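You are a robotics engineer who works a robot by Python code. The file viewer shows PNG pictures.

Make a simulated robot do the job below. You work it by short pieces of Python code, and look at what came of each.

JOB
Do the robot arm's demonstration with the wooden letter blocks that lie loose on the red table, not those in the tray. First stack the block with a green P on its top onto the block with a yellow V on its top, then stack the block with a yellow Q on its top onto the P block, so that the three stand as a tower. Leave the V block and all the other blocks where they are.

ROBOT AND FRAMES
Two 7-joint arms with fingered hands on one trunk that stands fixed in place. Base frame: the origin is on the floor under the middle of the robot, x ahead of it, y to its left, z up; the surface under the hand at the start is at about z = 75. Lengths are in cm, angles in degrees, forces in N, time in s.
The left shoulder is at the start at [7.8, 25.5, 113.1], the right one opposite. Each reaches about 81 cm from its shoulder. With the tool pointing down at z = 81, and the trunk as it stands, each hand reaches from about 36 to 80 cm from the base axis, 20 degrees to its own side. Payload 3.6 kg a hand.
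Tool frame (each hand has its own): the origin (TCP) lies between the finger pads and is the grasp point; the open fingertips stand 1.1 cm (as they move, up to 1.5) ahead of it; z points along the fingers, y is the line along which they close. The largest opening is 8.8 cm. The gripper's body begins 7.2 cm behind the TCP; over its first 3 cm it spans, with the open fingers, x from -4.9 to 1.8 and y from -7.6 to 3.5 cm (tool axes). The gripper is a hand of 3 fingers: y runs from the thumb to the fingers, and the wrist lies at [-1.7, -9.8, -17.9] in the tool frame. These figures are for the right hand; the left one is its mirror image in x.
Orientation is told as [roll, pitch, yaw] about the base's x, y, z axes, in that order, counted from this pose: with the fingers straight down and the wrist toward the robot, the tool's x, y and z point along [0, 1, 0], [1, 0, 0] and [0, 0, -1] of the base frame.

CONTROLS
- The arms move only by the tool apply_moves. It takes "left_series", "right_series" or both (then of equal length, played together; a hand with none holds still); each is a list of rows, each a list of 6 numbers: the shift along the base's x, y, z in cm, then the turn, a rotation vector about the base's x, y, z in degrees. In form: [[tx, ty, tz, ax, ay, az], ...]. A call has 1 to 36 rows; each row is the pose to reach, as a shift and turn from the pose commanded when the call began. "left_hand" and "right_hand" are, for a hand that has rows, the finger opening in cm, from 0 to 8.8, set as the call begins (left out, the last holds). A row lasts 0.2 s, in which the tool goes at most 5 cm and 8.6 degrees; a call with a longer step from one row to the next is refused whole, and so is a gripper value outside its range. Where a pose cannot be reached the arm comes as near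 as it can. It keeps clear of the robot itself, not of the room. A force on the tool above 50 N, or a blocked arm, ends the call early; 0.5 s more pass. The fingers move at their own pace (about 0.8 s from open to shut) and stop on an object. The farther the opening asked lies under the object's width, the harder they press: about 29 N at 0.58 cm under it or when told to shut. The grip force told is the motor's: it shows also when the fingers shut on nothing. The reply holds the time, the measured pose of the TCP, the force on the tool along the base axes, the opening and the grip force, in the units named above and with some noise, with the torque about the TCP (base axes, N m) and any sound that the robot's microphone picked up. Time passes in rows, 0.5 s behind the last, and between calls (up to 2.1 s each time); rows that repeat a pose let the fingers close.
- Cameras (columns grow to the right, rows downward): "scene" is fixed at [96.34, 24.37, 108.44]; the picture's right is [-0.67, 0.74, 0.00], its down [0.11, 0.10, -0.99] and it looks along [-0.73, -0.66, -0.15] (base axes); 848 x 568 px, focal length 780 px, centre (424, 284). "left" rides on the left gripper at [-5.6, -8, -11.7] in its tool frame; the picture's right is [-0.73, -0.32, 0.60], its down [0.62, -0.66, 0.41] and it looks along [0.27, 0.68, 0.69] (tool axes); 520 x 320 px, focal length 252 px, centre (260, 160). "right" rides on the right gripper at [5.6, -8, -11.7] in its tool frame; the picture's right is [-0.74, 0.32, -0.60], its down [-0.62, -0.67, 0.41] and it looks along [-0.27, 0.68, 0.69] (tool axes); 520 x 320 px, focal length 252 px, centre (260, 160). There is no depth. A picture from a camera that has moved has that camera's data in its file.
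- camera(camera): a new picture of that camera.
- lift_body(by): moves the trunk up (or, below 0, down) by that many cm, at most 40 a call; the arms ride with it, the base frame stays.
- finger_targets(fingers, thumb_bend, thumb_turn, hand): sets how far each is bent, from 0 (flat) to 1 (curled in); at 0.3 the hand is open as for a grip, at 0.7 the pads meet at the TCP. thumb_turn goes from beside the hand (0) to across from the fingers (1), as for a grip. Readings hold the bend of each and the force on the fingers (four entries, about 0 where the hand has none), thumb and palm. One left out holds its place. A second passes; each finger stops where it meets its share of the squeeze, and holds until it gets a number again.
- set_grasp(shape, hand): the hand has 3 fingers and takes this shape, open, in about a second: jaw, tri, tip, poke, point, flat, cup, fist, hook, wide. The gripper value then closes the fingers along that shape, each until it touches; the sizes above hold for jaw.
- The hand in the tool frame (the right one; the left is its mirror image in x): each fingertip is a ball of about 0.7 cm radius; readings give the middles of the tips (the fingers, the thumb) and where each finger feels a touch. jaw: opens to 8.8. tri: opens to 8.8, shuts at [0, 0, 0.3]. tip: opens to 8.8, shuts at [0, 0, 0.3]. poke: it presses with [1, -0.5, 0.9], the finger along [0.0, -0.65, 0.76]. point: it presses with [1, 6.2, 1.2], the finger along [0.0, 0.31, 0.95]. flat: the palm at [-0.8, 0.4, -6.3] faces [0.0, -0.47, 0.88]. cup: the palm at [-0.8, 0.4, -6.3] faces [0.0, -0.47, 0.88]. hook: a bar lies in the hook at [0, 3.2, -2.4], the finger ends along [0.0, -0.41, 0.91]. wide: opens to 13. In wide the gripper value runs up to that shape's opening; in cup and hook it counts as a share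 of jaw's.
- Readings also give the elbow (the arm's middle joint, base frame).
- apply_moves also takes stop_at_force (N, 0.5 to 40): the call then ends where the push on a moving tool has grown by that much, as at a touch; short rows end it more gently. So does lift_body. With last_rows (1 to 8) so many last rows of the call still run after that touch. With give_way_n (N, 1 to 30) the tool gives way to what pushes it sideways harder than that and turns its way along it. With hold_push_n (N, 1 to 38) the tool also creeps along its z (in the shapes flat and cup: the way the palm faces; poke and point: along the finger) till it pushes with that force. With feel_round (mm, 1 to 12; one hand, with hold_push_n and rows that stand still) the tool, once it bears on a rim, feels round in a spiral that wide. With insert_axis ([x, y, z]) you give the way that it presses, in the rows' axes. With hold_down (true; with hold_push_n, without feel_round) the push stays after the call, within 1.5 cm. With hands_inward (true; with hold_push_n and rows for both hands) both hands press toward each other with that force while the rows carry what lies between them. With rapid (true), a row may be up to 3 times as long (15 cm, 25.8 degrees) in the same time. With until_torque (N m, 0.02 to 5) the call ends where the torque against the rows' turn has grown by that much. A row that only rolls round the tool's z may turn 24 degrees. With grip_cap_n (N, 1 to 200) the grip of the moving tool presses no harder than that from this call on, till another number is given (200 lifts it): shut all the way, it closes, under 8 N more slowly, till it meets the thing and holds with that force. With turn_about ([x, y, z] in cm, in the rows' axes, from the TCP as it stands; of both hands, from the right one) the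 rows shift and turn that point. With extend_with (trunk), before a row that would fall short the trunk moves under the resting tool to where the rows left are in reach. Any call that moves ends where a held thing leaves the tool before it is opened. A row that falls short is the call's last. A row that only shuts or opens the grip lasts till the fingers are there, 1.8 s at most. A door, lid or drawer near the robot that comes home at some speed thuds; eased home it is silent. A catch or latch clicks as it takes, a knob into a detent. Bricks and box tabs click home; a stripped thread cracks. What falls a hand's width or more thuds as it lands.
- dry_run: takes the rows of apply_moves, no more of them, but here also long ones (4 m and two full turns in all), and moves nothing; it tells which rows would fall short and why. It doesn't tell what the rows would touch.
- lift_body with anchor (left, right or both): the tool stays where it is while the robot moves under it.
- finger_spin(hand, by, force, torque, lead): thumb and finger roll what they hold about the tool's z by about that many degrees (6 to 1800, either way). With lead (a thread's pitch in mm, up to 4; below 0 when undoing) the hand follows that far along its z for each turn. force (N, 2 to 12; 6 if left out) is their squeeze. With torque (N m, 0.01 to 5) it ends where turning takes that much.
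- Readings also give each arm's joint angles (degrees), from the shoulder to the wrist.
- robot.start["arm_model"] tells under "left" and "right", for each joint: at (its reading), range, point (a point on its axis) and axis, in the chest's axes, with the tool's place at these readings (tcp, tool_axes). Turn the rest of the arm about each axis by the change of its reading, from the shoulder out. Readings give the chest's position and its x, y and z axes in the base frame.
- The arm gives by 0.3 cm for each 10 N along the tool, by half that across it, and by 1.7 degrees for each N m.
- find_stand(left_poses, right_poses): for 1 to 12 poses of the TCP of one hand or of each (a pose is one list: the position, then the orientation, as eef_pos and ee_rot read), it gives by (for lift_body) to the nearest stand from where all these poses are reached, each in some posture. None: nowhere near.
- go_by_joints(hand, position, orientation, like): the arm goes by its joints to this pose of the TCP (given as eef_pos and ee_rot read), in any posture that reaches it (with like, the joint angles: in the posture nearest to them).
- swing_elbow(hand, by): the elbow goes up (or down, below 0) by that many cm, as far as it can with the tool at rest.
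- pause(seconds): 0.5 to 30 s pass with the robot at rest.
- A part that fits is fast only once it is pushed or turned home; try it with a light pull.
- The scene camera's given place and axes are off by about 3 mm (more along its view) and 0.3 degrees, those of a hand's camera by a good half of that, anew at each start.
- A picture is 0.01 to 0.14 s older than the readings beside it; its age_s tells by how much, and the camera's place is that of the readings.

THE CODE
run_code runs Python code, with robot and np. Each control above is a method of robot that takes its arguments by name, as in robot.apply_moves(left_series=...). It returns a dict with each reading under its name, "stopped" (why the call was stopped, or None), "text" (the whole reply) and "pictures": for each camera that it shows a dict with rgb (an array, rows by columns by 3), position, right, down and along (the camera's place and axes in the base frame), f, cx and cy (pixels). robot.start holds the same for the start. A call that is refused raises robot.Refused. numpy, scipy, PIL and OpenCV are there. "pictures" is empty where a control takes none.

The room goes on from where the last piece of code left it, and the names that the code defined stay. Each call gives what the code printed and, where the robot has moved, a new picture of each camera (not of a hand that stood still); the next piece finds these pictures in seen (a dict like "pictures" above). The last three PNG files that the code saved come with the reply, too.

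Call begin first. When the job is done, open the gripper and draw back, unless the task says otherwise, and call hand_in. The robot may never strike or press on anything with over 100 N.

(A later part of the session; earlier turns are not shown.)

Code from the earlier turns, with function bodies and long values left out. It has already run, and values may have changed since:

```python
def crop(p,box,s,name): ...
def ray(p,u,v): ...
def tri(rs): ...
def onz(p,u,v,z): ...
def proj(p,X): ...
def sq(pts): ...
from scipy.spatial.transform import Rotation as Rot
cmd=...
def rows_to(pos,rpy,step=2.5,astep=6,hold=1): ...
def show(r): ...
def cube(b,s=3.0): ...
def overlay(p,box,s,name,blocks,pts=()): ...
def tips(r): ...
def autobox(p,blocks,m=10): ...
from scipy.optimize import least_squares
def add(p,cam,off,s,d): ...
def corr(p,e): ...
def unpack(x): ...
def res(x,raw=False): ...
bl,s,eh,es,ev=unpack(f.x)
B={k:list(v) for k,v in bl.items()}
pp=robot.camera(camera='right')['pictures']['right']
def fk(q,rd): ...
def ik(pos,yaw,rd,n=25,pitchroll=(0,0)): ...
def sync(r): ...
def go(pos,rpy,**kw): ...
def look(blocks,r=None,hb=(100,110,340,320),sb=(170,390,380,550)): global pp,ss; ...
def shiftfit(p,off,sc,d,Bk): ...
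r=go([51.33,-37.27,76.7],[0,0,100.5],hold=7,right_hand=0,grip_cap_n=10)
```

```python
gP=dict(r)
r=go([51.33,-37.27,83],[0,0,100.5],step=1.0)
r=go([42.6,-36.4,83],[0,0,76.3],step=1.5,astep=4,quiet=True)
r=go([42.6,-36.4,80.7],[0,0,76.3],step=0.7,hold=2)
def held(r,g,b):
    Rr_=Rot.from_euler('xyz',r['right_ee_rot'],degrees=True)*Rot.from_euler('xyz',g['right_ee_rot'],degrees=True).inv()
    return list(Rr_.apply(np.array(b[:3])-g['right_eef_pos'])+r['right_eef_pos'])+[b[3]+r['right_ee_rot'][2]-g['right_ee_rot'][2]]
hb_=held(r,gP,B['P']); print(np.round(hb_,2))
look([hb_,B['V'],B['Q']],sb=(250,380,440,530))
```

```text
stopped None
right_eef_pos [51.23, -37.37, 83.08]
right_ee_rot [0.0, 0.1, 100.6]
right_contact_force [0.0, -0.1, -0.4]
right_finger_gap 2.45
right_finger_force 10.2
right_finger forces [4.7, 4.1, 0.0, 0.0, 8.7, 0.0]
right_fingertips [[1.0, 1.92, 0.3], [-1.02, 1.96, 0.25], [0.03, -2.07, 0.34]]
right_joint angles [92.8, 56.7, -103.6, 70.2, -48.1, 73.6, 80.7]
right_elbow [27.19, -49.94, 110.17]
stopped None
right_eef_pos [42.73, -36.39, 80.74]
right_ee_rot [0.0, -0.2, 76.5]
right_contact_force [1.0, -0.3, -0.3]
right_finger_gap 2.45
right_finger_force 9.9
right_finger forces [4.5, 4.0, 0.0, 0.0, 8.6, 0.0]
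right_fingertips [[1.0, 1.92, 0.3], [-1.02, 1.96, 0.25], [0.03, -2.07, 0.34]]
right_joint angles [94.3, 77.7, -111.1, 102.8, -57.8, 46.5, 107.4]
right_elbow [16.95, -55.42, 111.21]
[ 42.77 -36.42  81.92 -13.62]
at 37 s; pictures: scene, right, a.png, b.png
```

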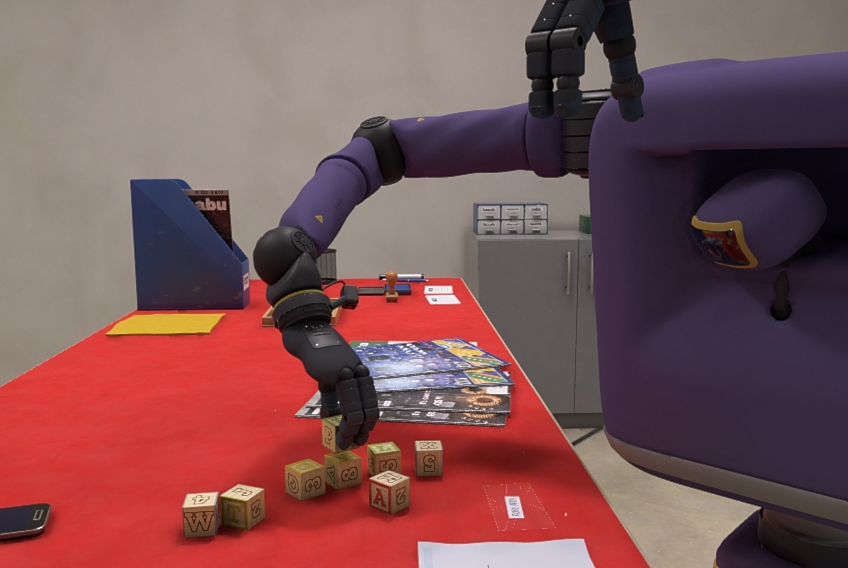

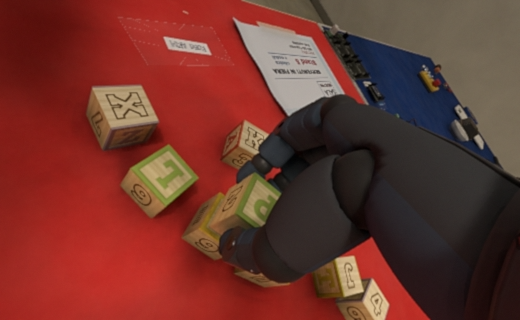

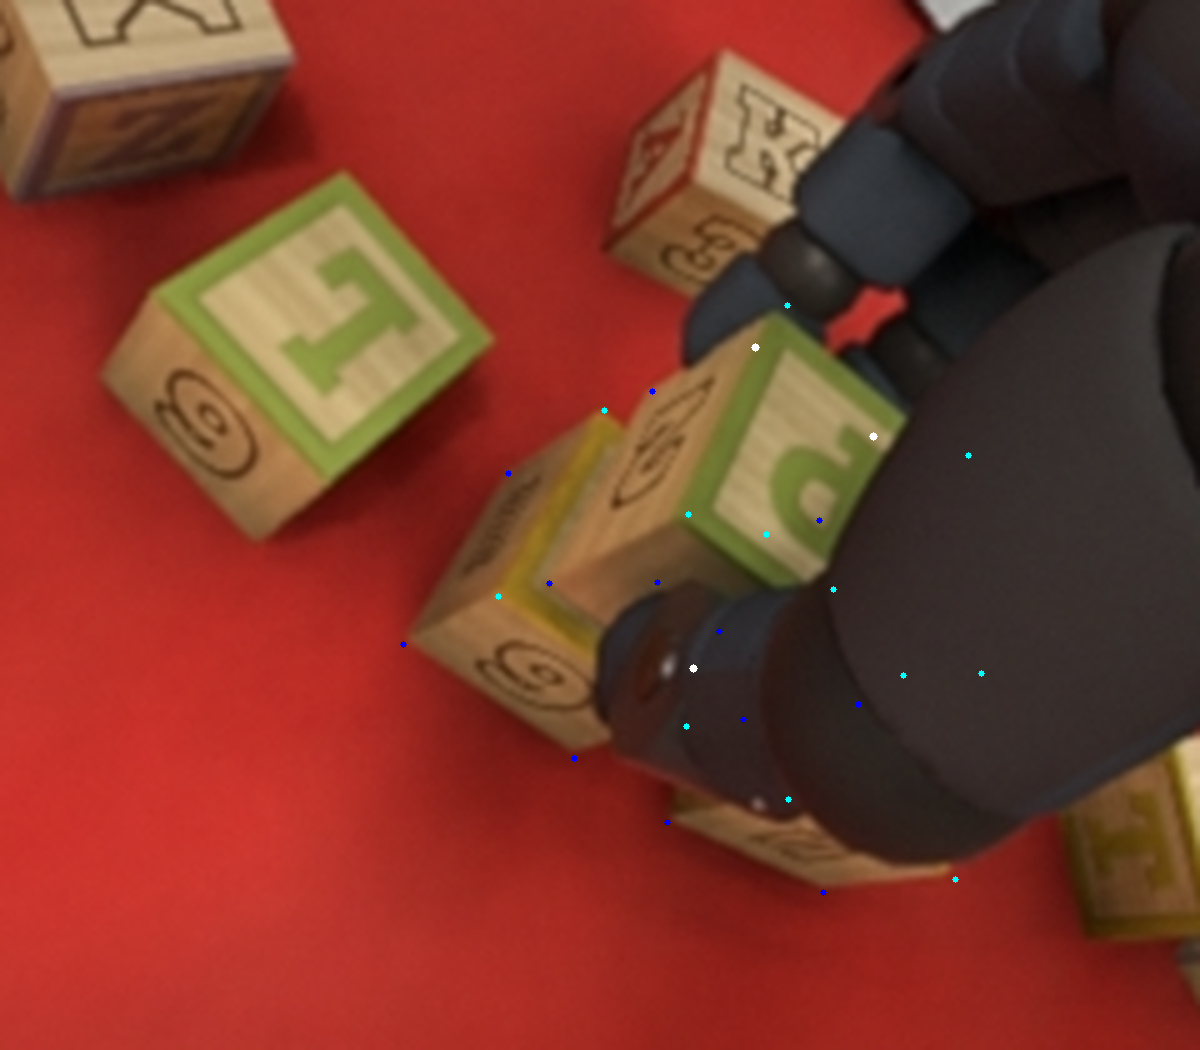

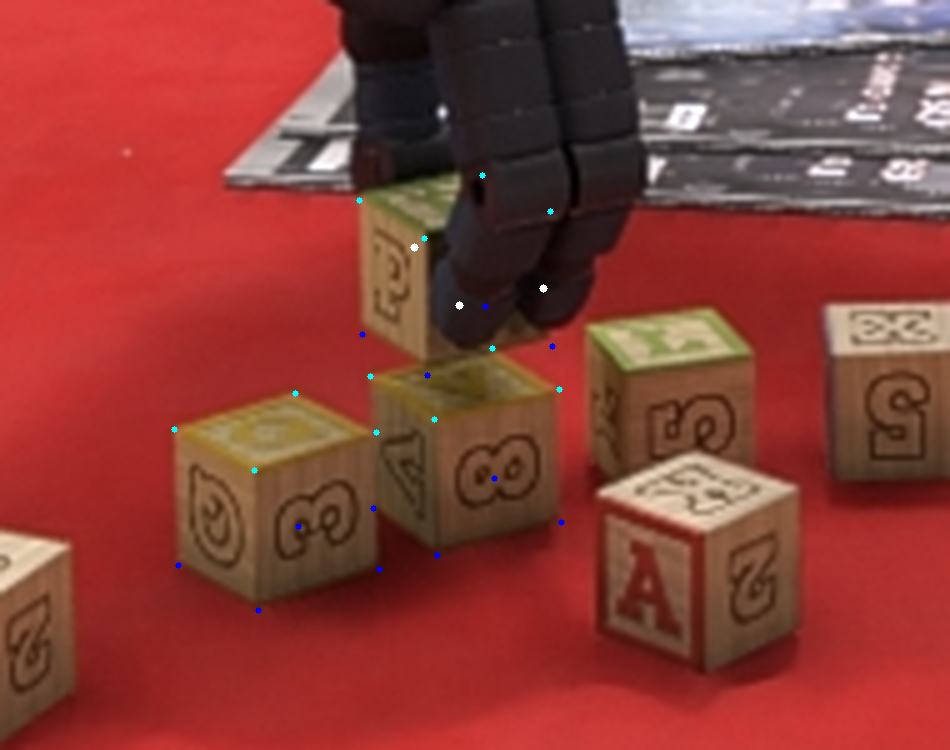

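```python
r=go([42.47,-36.36,80.3],[0,0,76.2],hold=2)
r=go([42.47,-36.36,79.3],[0,0,76.2],step=0.08,hold=1,stop_at_force=2.5)
hb_=held(r,gP,B['P']); print(np.round(hb_,2))
look([hb_,B['V'],B['Q']],sb=(250,380,440,530))
```

```text
stopped None
right_eef_pos [42.34, -36.26, 80.44]
right_ee_rot [0.0, -0.2, 76.5]
right_contact_force [-0.4, -0.4, -0.2]
right_finger_gap 2.45
right_finger_force 10.7
right_finger forces [4.4, 4.2, 0.1, 0.0, 8.5, 0.0]
right_fingertips [[1.0, 1.92, 0.3], [-1.02, 1.96, 0.25], [0.03, -2.07, 0.34]]
right_joint angles [93.8, 77.7, -111.2, 102.9, -57.9, 45.9, 107.2]
right_elbow [17.29, -55.21, 111.14]
t: 41.1
left_eef_pos: [47.48, -3.94, 112.99]
left_ee_rot: [0.1, 0.1, 0.1]
left_contact_force: [0.1, -0.3, -0.7]
left_moment: [0.02, 0.01, 0.02]
left_finger_gap: 8.76
left_finger_force: 0.0
left_shape: jaw
left_bend: [0.3, 0.3, 0.97]
left_finger forces: [0.0, 0.0, 0.1, 0.0, 0.0, 0.0]
left_fingertips: [[-0.96, 5.06, 0.28], [1.01, 5.04, 0.31], [0.02, -5.09, 0.16]]
left_joint angles: [105.9, 1.5, -63.2, 96.5, 59.9, -115.8, 80.8]
left_elbow: [39.21, 23.82, 118.24]
right_eef_pos: [42.42, -36.31, 79.77]
right_ee_rot: [0.0, -0.2, 76.5]
right_contact_force: [-0.8, 0.4, -0.1]
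right_moment: [-0.01, 0.0, 0.03]
right_finger_gap: 2.44
right_finger_force: 10.6
right_shape: jaw
right_bend: [0.59, 0.59, 1.0]
right_finger forces: [4.6, 4.1, 0.1, 0.0, 8.6, 0.0]
right_fingertips: [[1.04, 1.89, 0.32], [-1.01, 1.9, 0.26], [0.03, -2.07, 0.34]]
right_touch: [[1.0, 1.4, 0.3], [-1.06, 1.44, 0.39], [-0.01, -1.6, 0.32]]
right_joint angles: [92.7, 77.1, -111.3, 102.1, -57.4, 45.1, 106.2]
right_elbow: [17.31, -55.39, 111.08]
right joints allow a turn about the tool's z of: [30.0, -310.0]
trunk travel left (down, up): [-27.4, 48.4]
chest position: [6.24, -0.11, 113.05]
chest axes: [[0.9878, 0.0002, -0.1555], [0.0, 1.0, 0.0014], [0.1555, -0.0014, 0.9878]]
stopped in row 12 (right hand): the force on the tool changed by as much as was asked; the commanded pose now lies on the row's line, as far along as the tool got
[ 42.46 -36.34  80.95 -13.62]
at 41 s; pictures: scene, right, a.png, b.png
```

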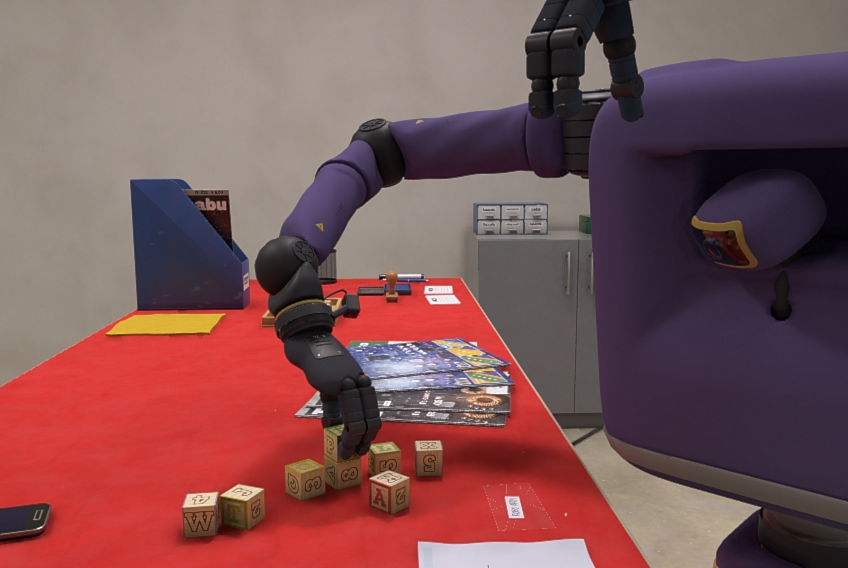

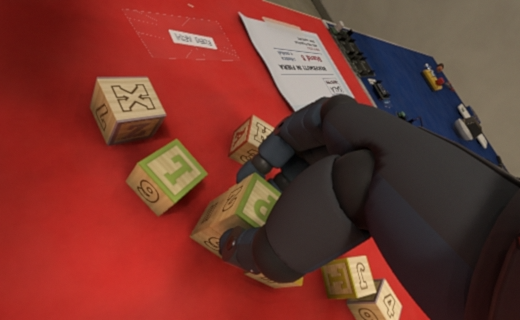

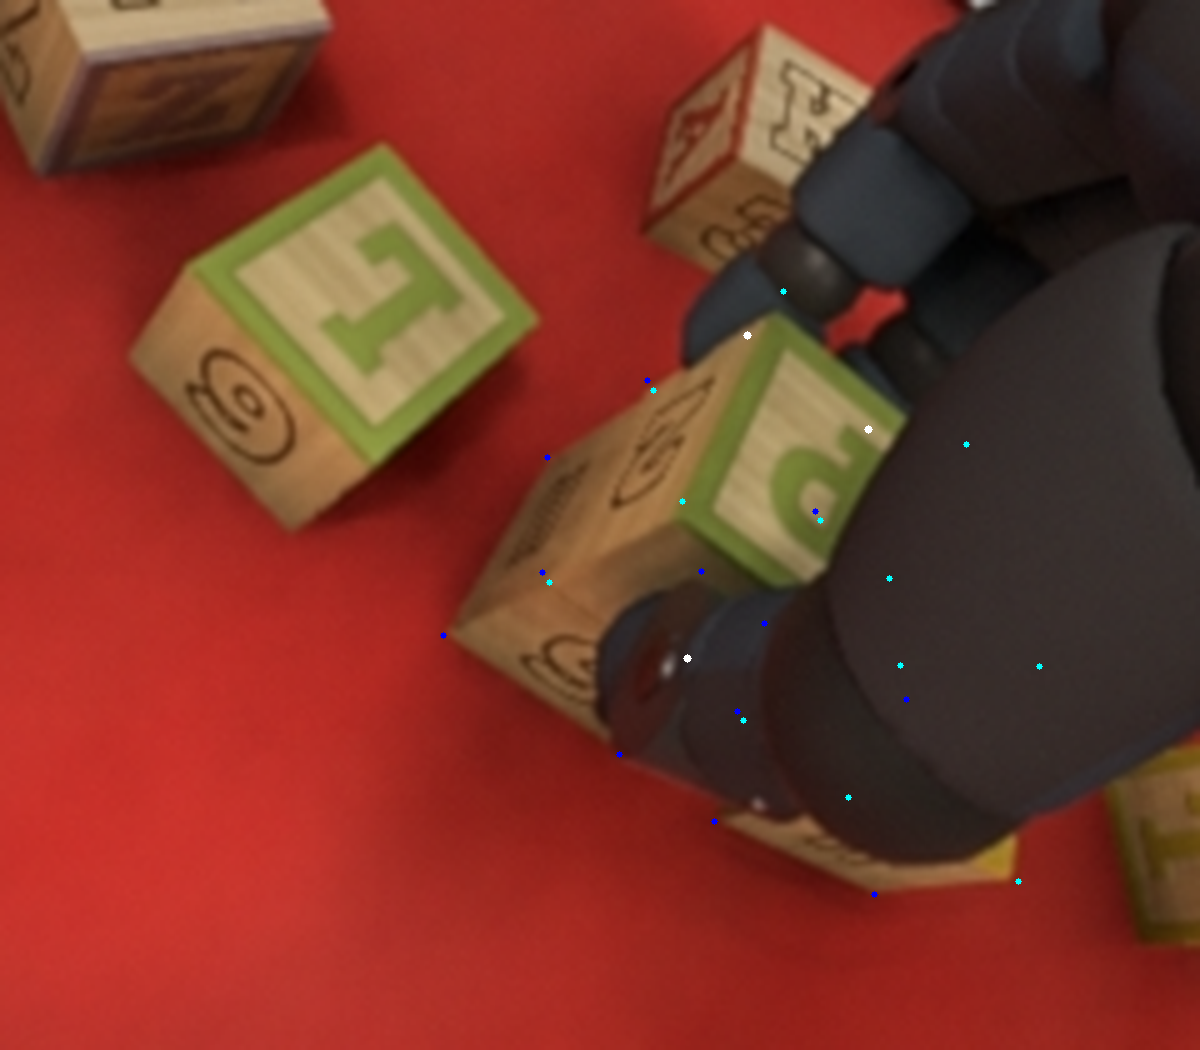

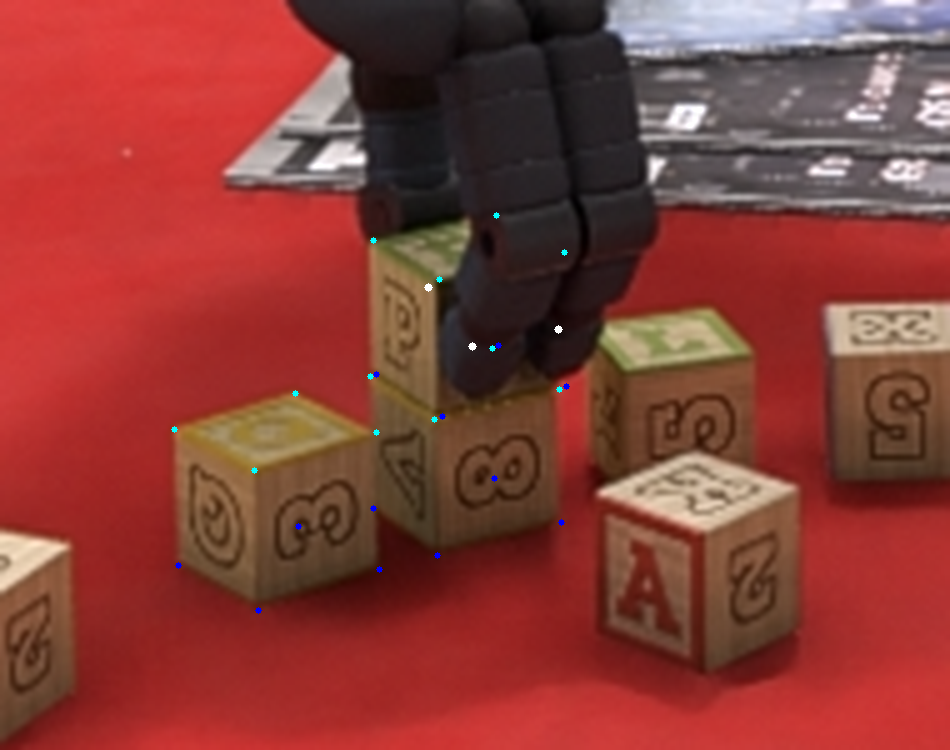

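```python
cmd['pos']=np.array([42.47,-36.36,79.72]); cmd['R']=Rot.from_euler('xyz',[0,0,76.2],degrees=True)
r=go([42.47,-36.36,79.69],[0,0,76.2],hold=1,quiet=True)
r=go([42.47,-36.36,79.69],[0,0,76.2],hold=4,right_hand=4.2)
r=go([42.47,-36.36,79.69],[0,0,76.2],hold=2,right_hand=6.0,quiet=True)
r=go([42.47,-36.36,85],[0,0,76.2],step=1.0)
r=go([47.04,-37.32,85],[0,0,84.4],step=1.5,hold=2)
B['P']=[B['V'][0],B['V'][1],B['V'][2]+2.98,B['V'][3]]
look([B['P'],B['V'],B['Q']],hb=(40,110,280,320),sb=(250,380,440,530))
```

```text
stopped None
right_eef_pos [42.36, -36.29, 79.59]
right_ee_rot [0.0, -0.2, 76.5]
right_contact_force [-0.1, -0.6, -0.1]
right_finger_gap 4.06
right_finger_force 0.0
right_finger forces [0.0, 0.0, 0.1, 0.1, 0.0, 0.1]
right_fingertips [[1.05, 2.76, 0.4], [-0.95, 2.82, 0.43], [-0.08, -2.88, 0.23]]
right_joint angles [92.6, 77.1, -111.3, 102.1, -57.3, 45.1, 106.0]
right_elbow [17.31, -55.39, 111.08]
stopped None
right_eef_pos [42.42, -36.28, 84.85]
right_ee_rot [0.0, -0.2, 76.5]
right_contact_force [0.0, 0.1, -0.5]
right_finger_gap 6.07
right_finger_force 0.1
right_finger forces [0.0, 0.0, 0.0, 0.0, 0.0, 0.1]
right_fingertips [[0.99, 3.72, 0.4], [-0.99, 3.77, 0.41], [0.0, -3.78, 0.31]]
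right_joint angles [98.0, 80.6, -107.6, 106.3, -59.8, 52.2, 112.7]
right_elbow [15.75, -55.61, 111.96]
stopped None
right_eef_pos [47.11, -37.37, 84.86]
right_ee_rot [0.0, -0.4, 84.3]
right_contact_force [0.1, 0.6, 0.0]
right_finger_gap 6.07
right_finger_force 0.0
right_finger forces [0.0, 0.0, 0.0, 0.1, 0.1, 0.1]
right_fingertips [[0.99, 3.72, 0.4], [-0.99, 3.77, 0.41], [0.0, -3.78, 0.31]]
right_joint angles [96.2, 70.9, -104.8, 91.0, -52.7, 60.6, 100.1]
right_elbow [20.88, -54.11, 111.51]
at 48 s; pictures: scene, right, a.png, b.png
```

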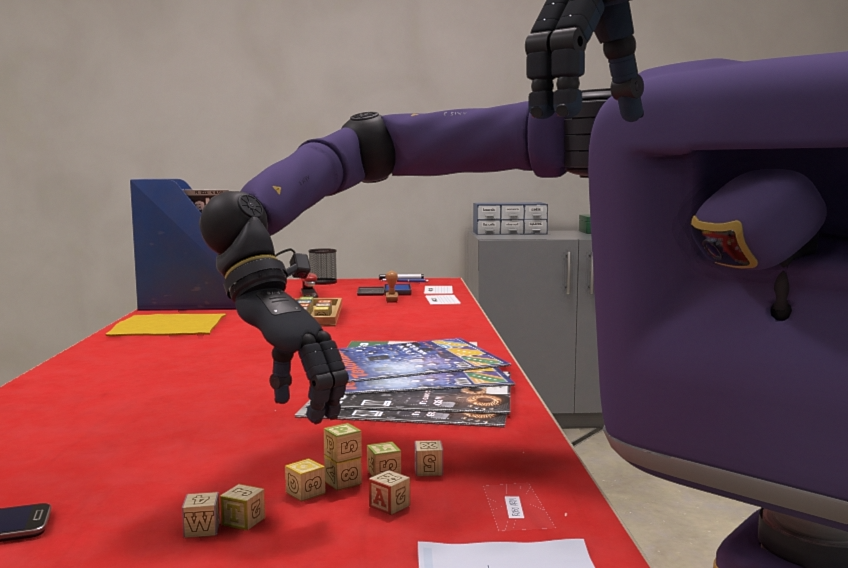

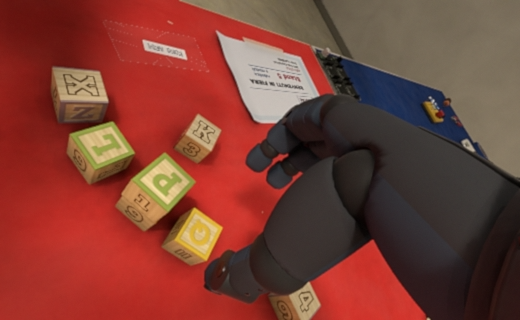

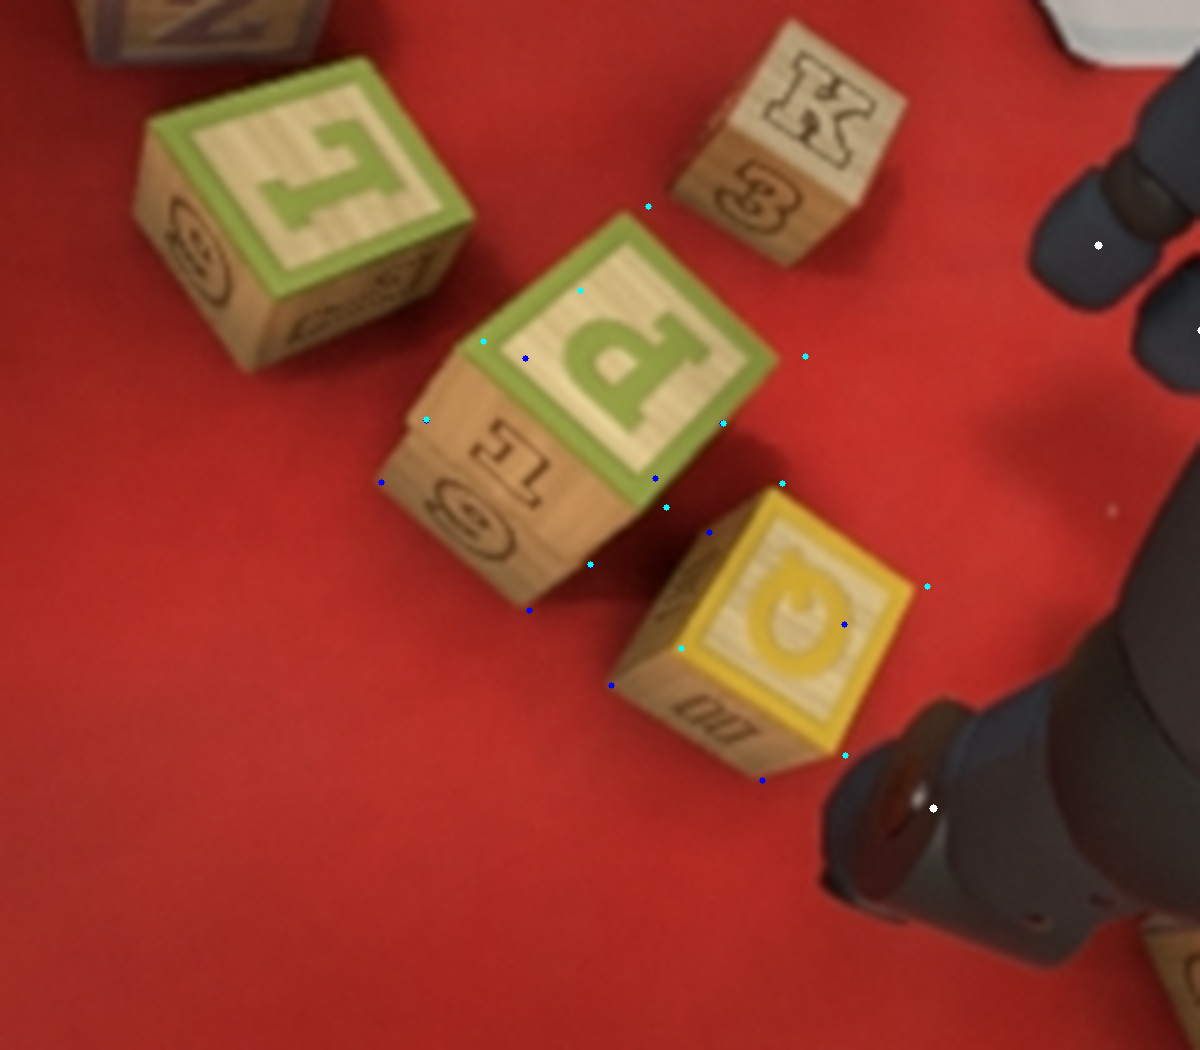

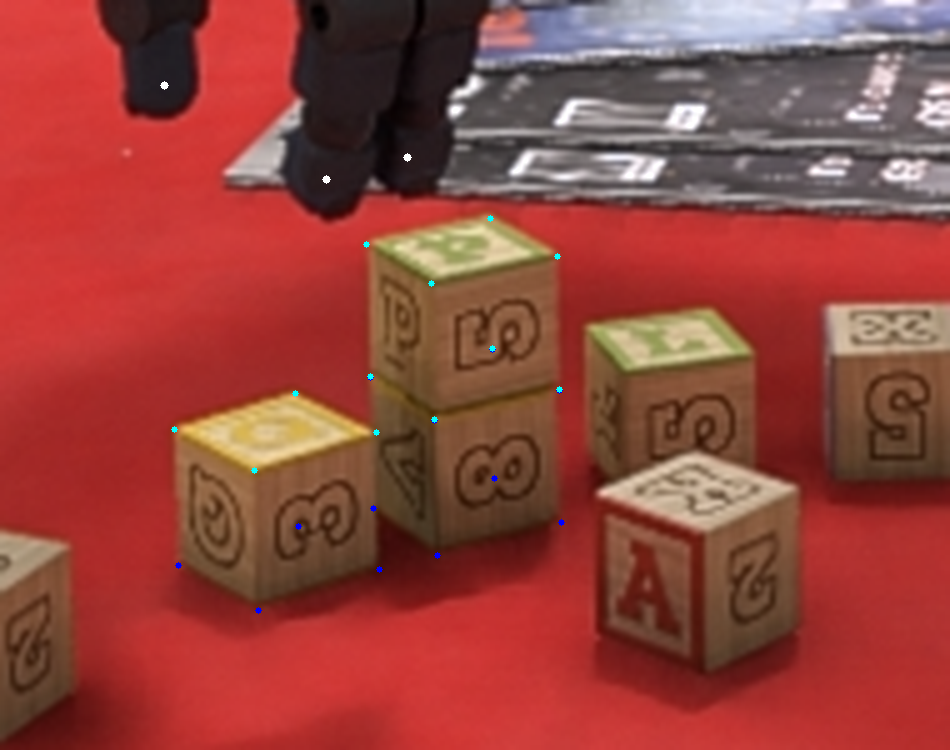

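```python
r=go([47.08,-37.35,80.3],[0,0,84.4],step=1.0,hold=2,stop_at_force=4)
look([B['P'],B['V'],B['Q']],hb=(80,90,320,300),sb=(250,380,440,530))
```

```text
stopped None
right_eef_pos [47.0, -37.33, 80.23]
right_ee_rot [-0.1, -0.3, 84.2]
right_contact_force [0.4, 0.1, -0.1]
right_finger_gap 6.07
right_finger_force 0.0
right_finger forces [0.1, 0.0, 0.0, 0.0, 0.0, 0.0]
right_fingertips [[0.99, 3.72, 0.4], [-0.99, 3.77, 0.41], [0.0, -3.78, 0.31]]
right_joint angles [90.0, 68.6, -105.4, 87.8, -51.5, 55.6, 95.1]
right_elbow [21.64, -53.64, 109.81]
at 50 s; pictures: scene, right, a.png, b.png
```

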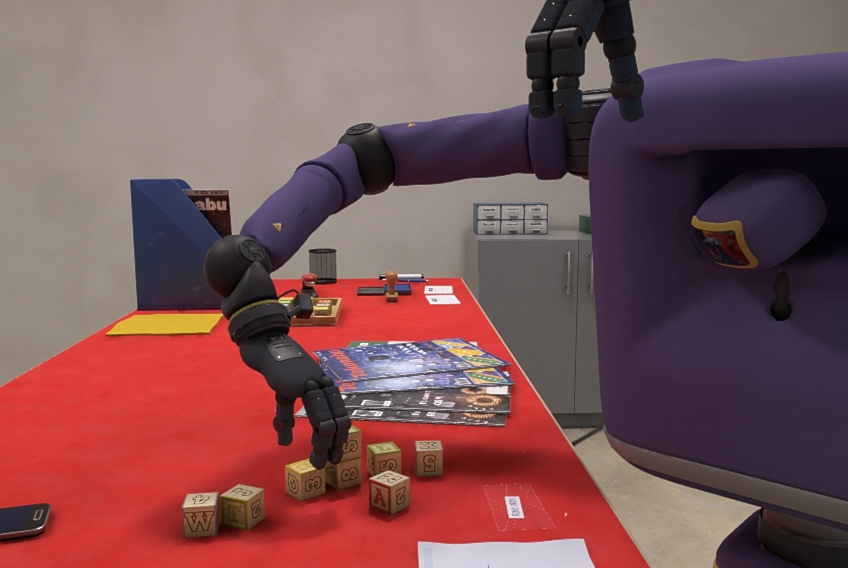

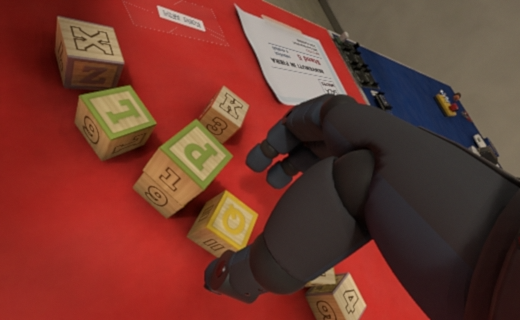

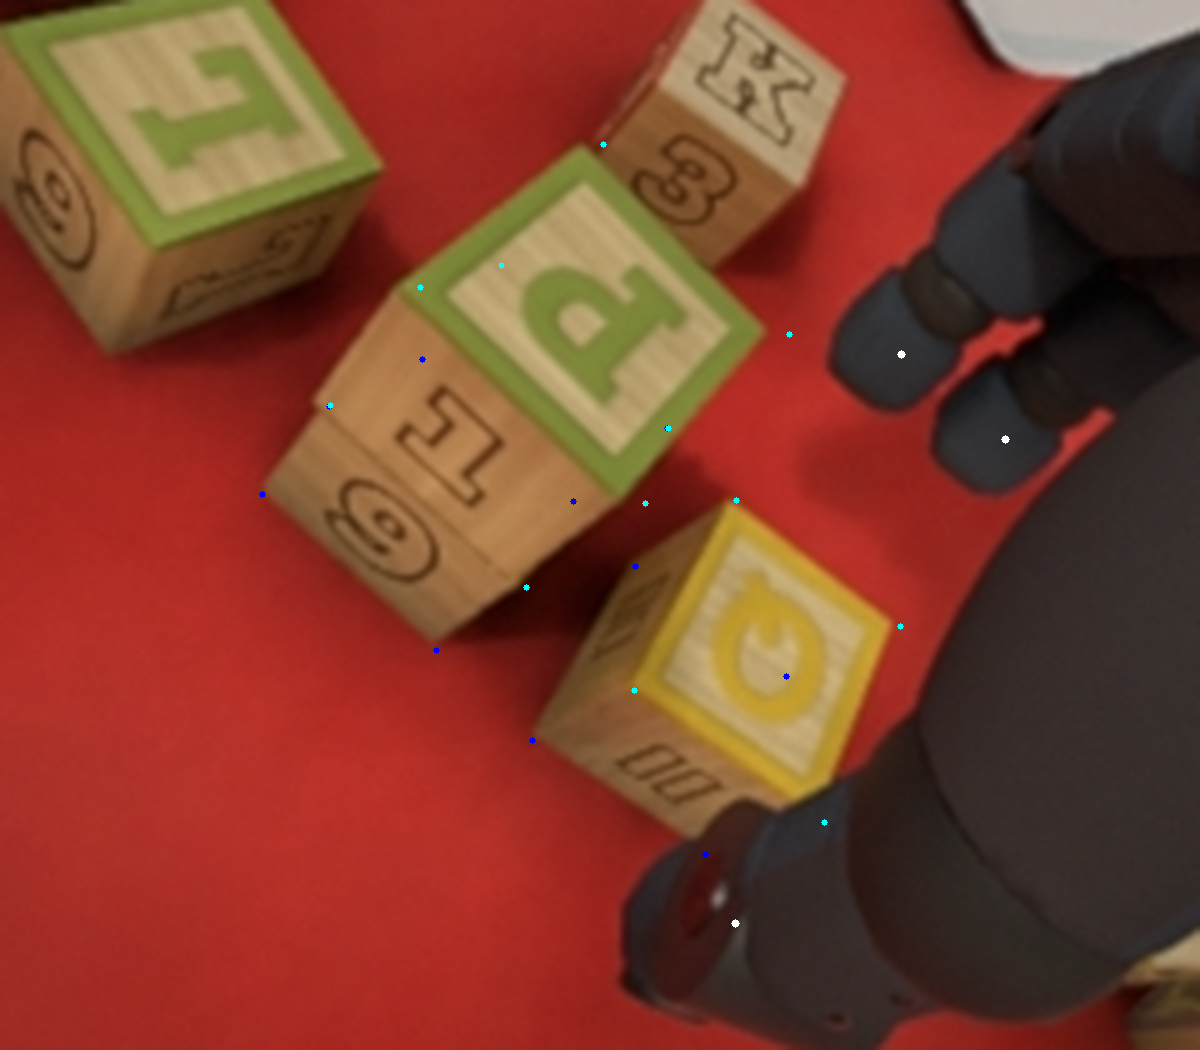

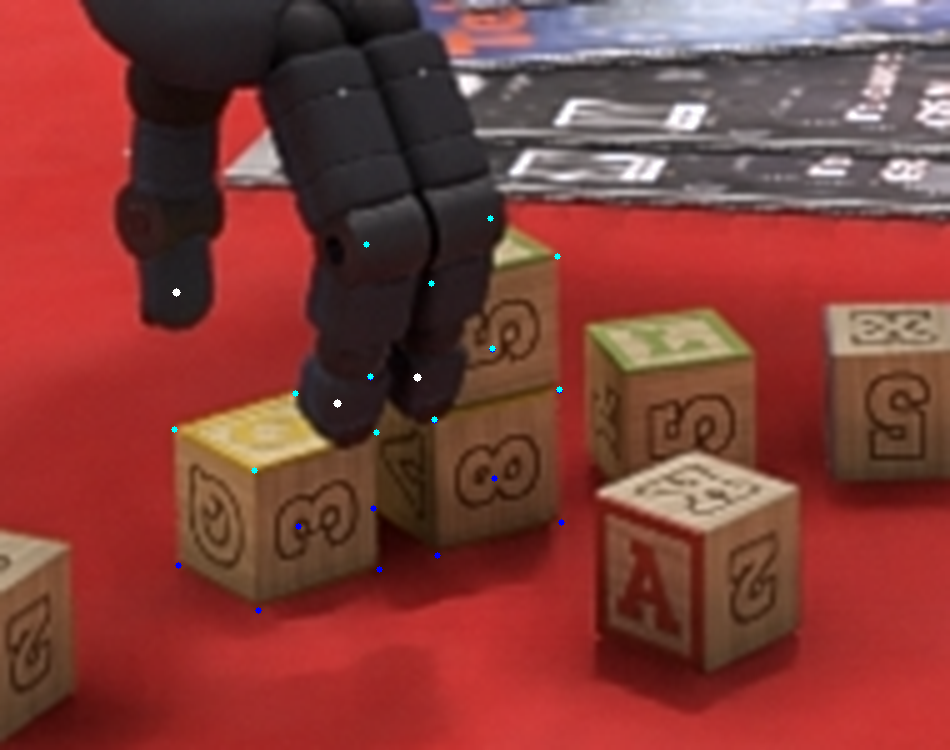

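```python
r=go([47.08,-37.35,76.8],[0,0,84.5],step=0.5,hold=2,stop_at_force=4)
if not r['stopped'] and np.linalg.norm(np.array(r['right_eef_pos'])-[47.04,-37.32,76.75])<0.25:
    r=go([47.08,-37.35,76.8],[0,0,84.5],hold=3,right_hand=4.2,quiet=True)
    r=go([47.08,-37.35,76.8],[0,0,84.5],hold=7,right_hand=0,grip_cap_n=10)
    print(r.get('right_touch')); gQ=dict(r)
look([B['P'],B['V'],B['Q']],hb=(100,60,340,280),sb=(250,380,440,530))
```

```text
stopped None
right_eef_pos [47.03, -37.4, 76.69]
right_ee_rot [-0.1, -0.3, 84.3]
right_contact_force [-0.8, 0.5, -0.6]
right_finger_gap 6.07
right_finger_force 0.0
right_finger forces [0.0, 0.1, 0.0, 0.0, 0.0, 0.1]
right_fingertips [[0.99, 3.72, 0.4], [-0.99, 3.77, 0.41], [0.0, -3.78, 0.31]]
right_joint angles [86.8, 65.7, -107.9, 83.7, -48.4, 52.1, 90.0]
right_elbow [22.96, -52.86, 109.06]
stopped None
right_eef_pos [47.01, -37.41, 76.69]
right_ee_rot [-0.1, -0.3, 84.3]
right_contact_force [-0.4, -0.3, -0.8]
right_finger_gap 2.57
right_finger_force 9.6
right_finger forces [4.8, 4.8, 0.0, 0.0, 9.6, 0.0]
right_fingertips [[1.0, 1.97, 0.31], [-0.99, 1.91, 0.29], [0.04, -2.2, 0.16]]
right_joint angles [86.8, 65.7, -107.9, 83.7, -48.4, 52.1, 90.0]
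right_elbow [22.96, -52.86, 109.06]
[[1.05, 1.25, 0.25], [-0.95, 1.3, 0.29], [0.02, -1.64, 0.22]]
at 57 s; pictures: scene, right, a.png, b.png
```

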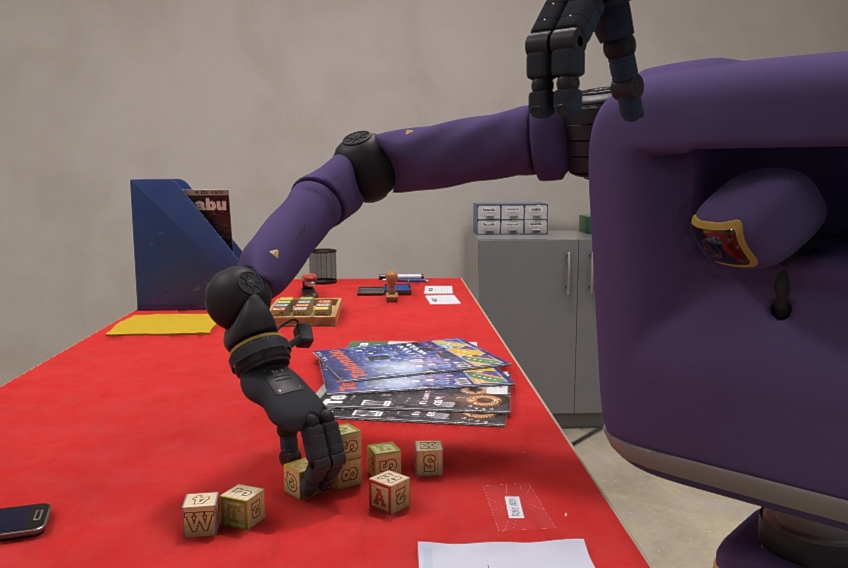

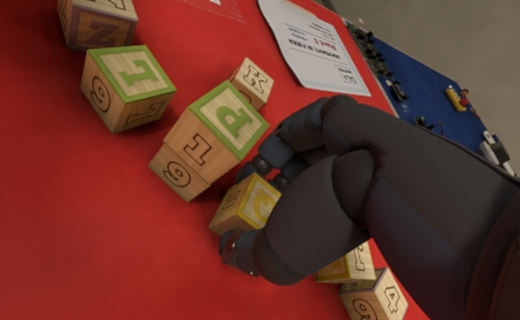

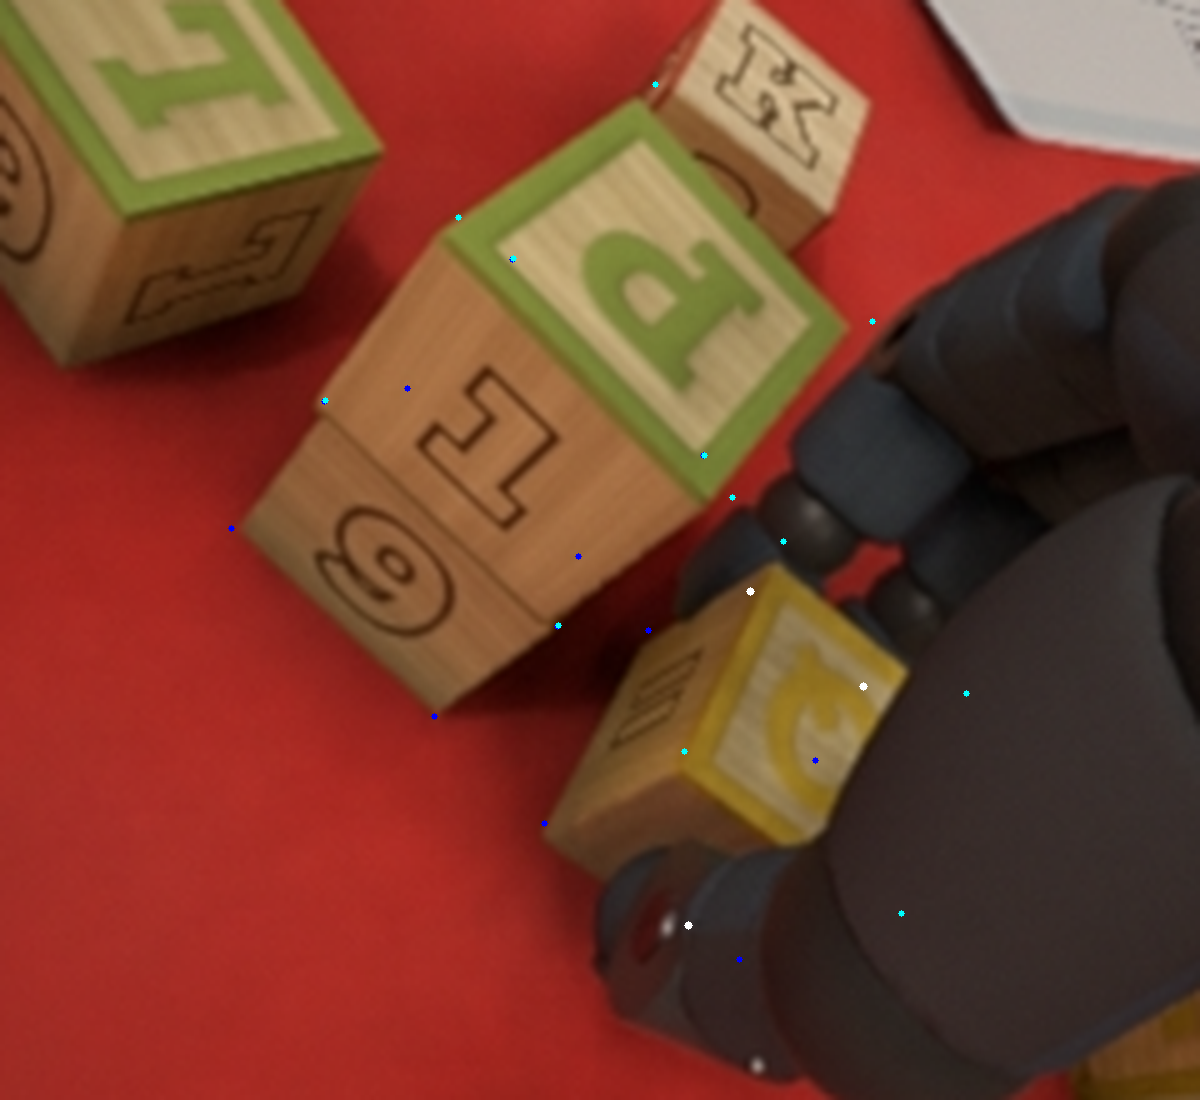

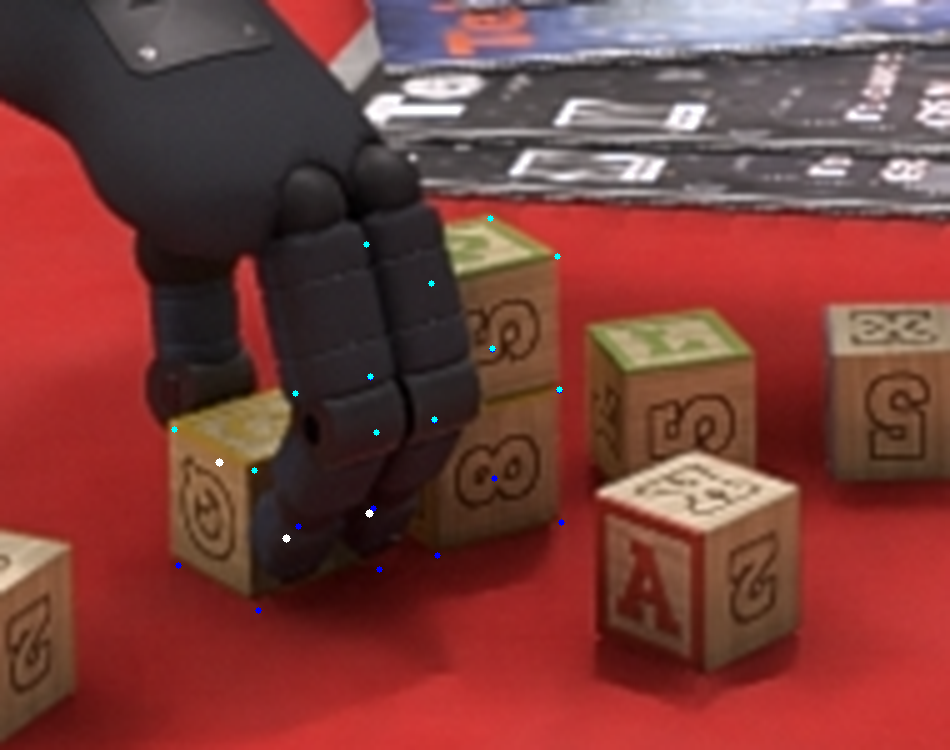

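```python
r=go([47.4,-37.4,85.5],[0,0,84.5],step=1.0,quiet=True)
r=go([42.5,-36.36,85.5],[0,0,76.2],step=1.0,astep=3,quiet=True)
r=go([42.5,-36.36,83.5],[0,0,76.2],step=0.5,hold=2,stop_at_force=4)
B['Q']=[47.02,-37.52,77.91,-5.6]
hq=held(r,gQ,B['Q']); print(np.round(hq,2))
look([hq,B['P'],B['V']],hb=(130,130,330,300),sb=(270,370,420,510))
```

```text
stopped None
right_eef_pos [42.49, -36.43, 83.36]
right_ee_rot [0.1, -0.2, 76.3]
right_contact_force [-0.5, 0.0, -0.8]
right_finger_gap 2.57
right_finger_force 10.2
right_finger forces [4.9, 4.8, 0.0, 0.0, 9.6, 0.0]
right_fingertips [[1.0, 1.97, 0.31], [-0.99, 1.91, 0.29], [0.04, -2.2, 0.16]]
right_joint angles [94.7, 79.8, -106.8, 105.0, -59.4, 50.3, 111.0]
right_elbow [16.02, -55.63, 111.43]
[ 42.49 -36.54  84.58 -13.6 ]
at 62 s; pictures: scene, right, a.png, b.png
```

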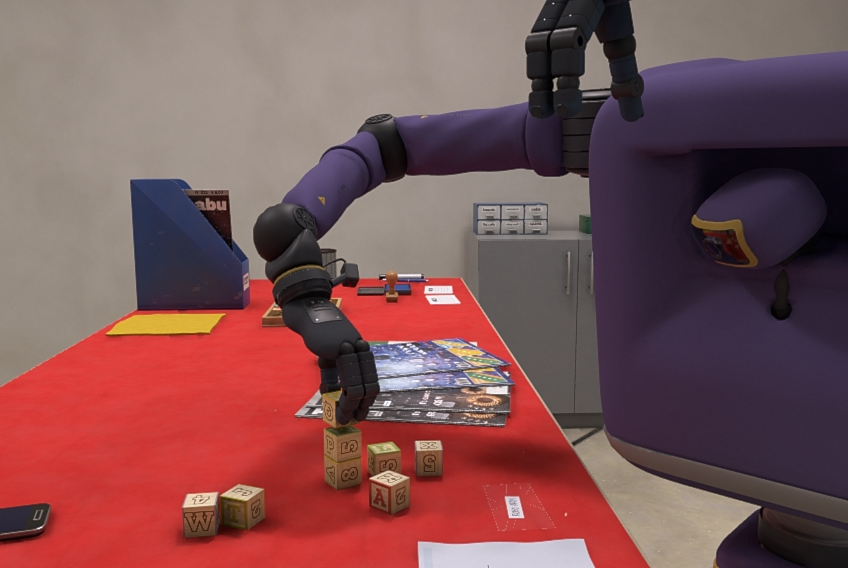

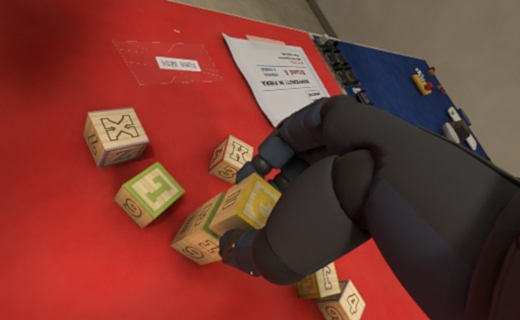

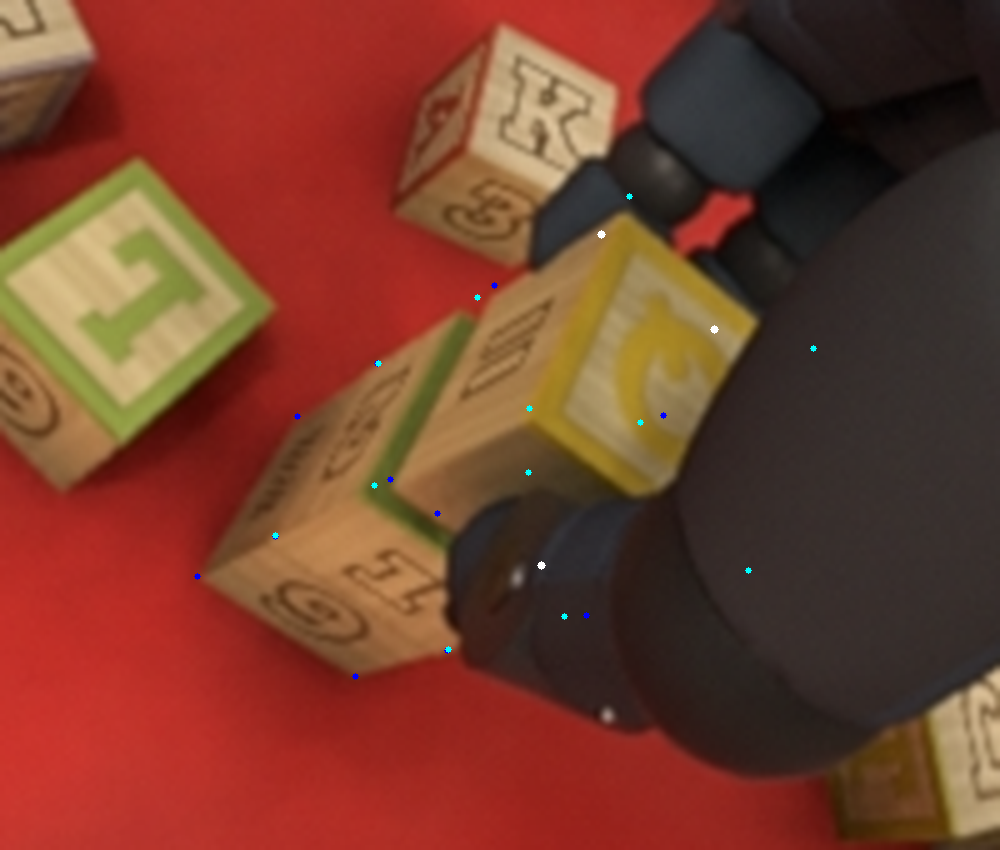

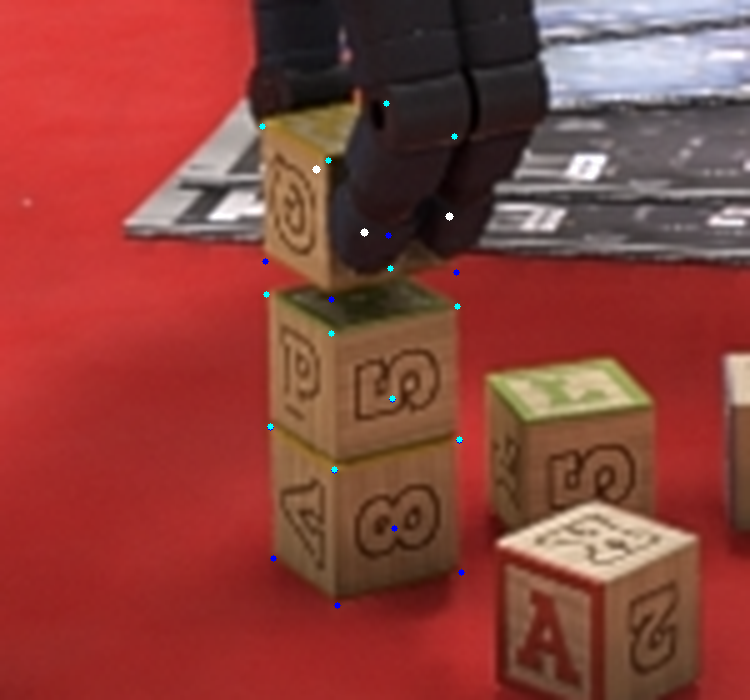

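```python
r=go([42.48,-36.28,83.25],[0,0,76.2],hold=1,quiet=True)
r=go([42.48,-36.28,82.3],[0,0,76.2],step=0.06,hold=1,stop_at_force=2.2)
hq=held(r,gQ,B['Q']); print(np.round(hq,2))
look([],hb=(130,130,330,300),sb=(270,370,420,510))
```

```text
t: 65.6
left_eef_pos: [47.48, -3.93, 112.99]
left_ee_rot: [0.1, 0.1, 0.1]
left_contact_force: [0.7, -0.1, -0.2]
left_moment: [0.01, -0.03, 0.02]
left_finger_gap: 8.76
left_finger_force: 0.0
left_shape: jaw
left_bend: [0.3, 0.3, 0.97]
left_finger forces: [0.1, 0.0, 0.0, 0.1, 0.0, 0.1]
left_fingertips: [[-0.96, 5.06, 0.28], [1.01, 5.04, 0.31], [0.02, -5.09, 0.16]]
left_joint angles: [105.8, 1.5, -63.3, 96.6, 59.8, -115.7, 80.8]
left_elbow: [38.58, 23.67, 118.4]
right_eef_pos: [42.55, -36.21, 82.65]
right_ee_rot: [0.1, -0.2, 76.3]
right_contact_force: [-0.3, 0.5, 0.5]
right_moment: [0.04, 0.05, 0.04]
right_finger_gap: 2.57
right_finger_force: 10.3
right_shape: jaw
right_bend: [0.6, 0.57, 1.0]
right_finger forces: [4.8, 4.8, 0.0, 0.1, 9.7, 0.0]
right_fingertips: [[1.03, 1.82, 0.24], [-0.99, 1.91, 0.29], [0.04, -2.2, 0.16]]
right_touch: [[1.0, 1.3, 0.3], [-1.05, 1.27, 0.33], [-0.04, -1.57, 0.15]]
right_joint angles: [93.5, 79.2, -107.0, 104.5, -59.4, 49.2, 110.4]
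right_elbow: [16.4, -55.59, 111.32]
right joints allow a turn about the tool's z of: [30.0, -310.0]
trunk travel left (down, up): [-27.4, 48.3]
chest position: [6.16, -0.15, 113.18]
chest axes: [[0.9879, 0.0002, -0.1548], [0.0, 1.0, 0.0014], [0.1548, -0.0014, 0.9879]]
stopped in row 13 (right hand): the force on the tool changed by as much as was asked; the commanded pose now lies on the row's line, as far along as the tool got
[ 42.55 -36.32  83.87 -13.6 ]
at 66 s; pictures: scene, right, a.png, b.png
```

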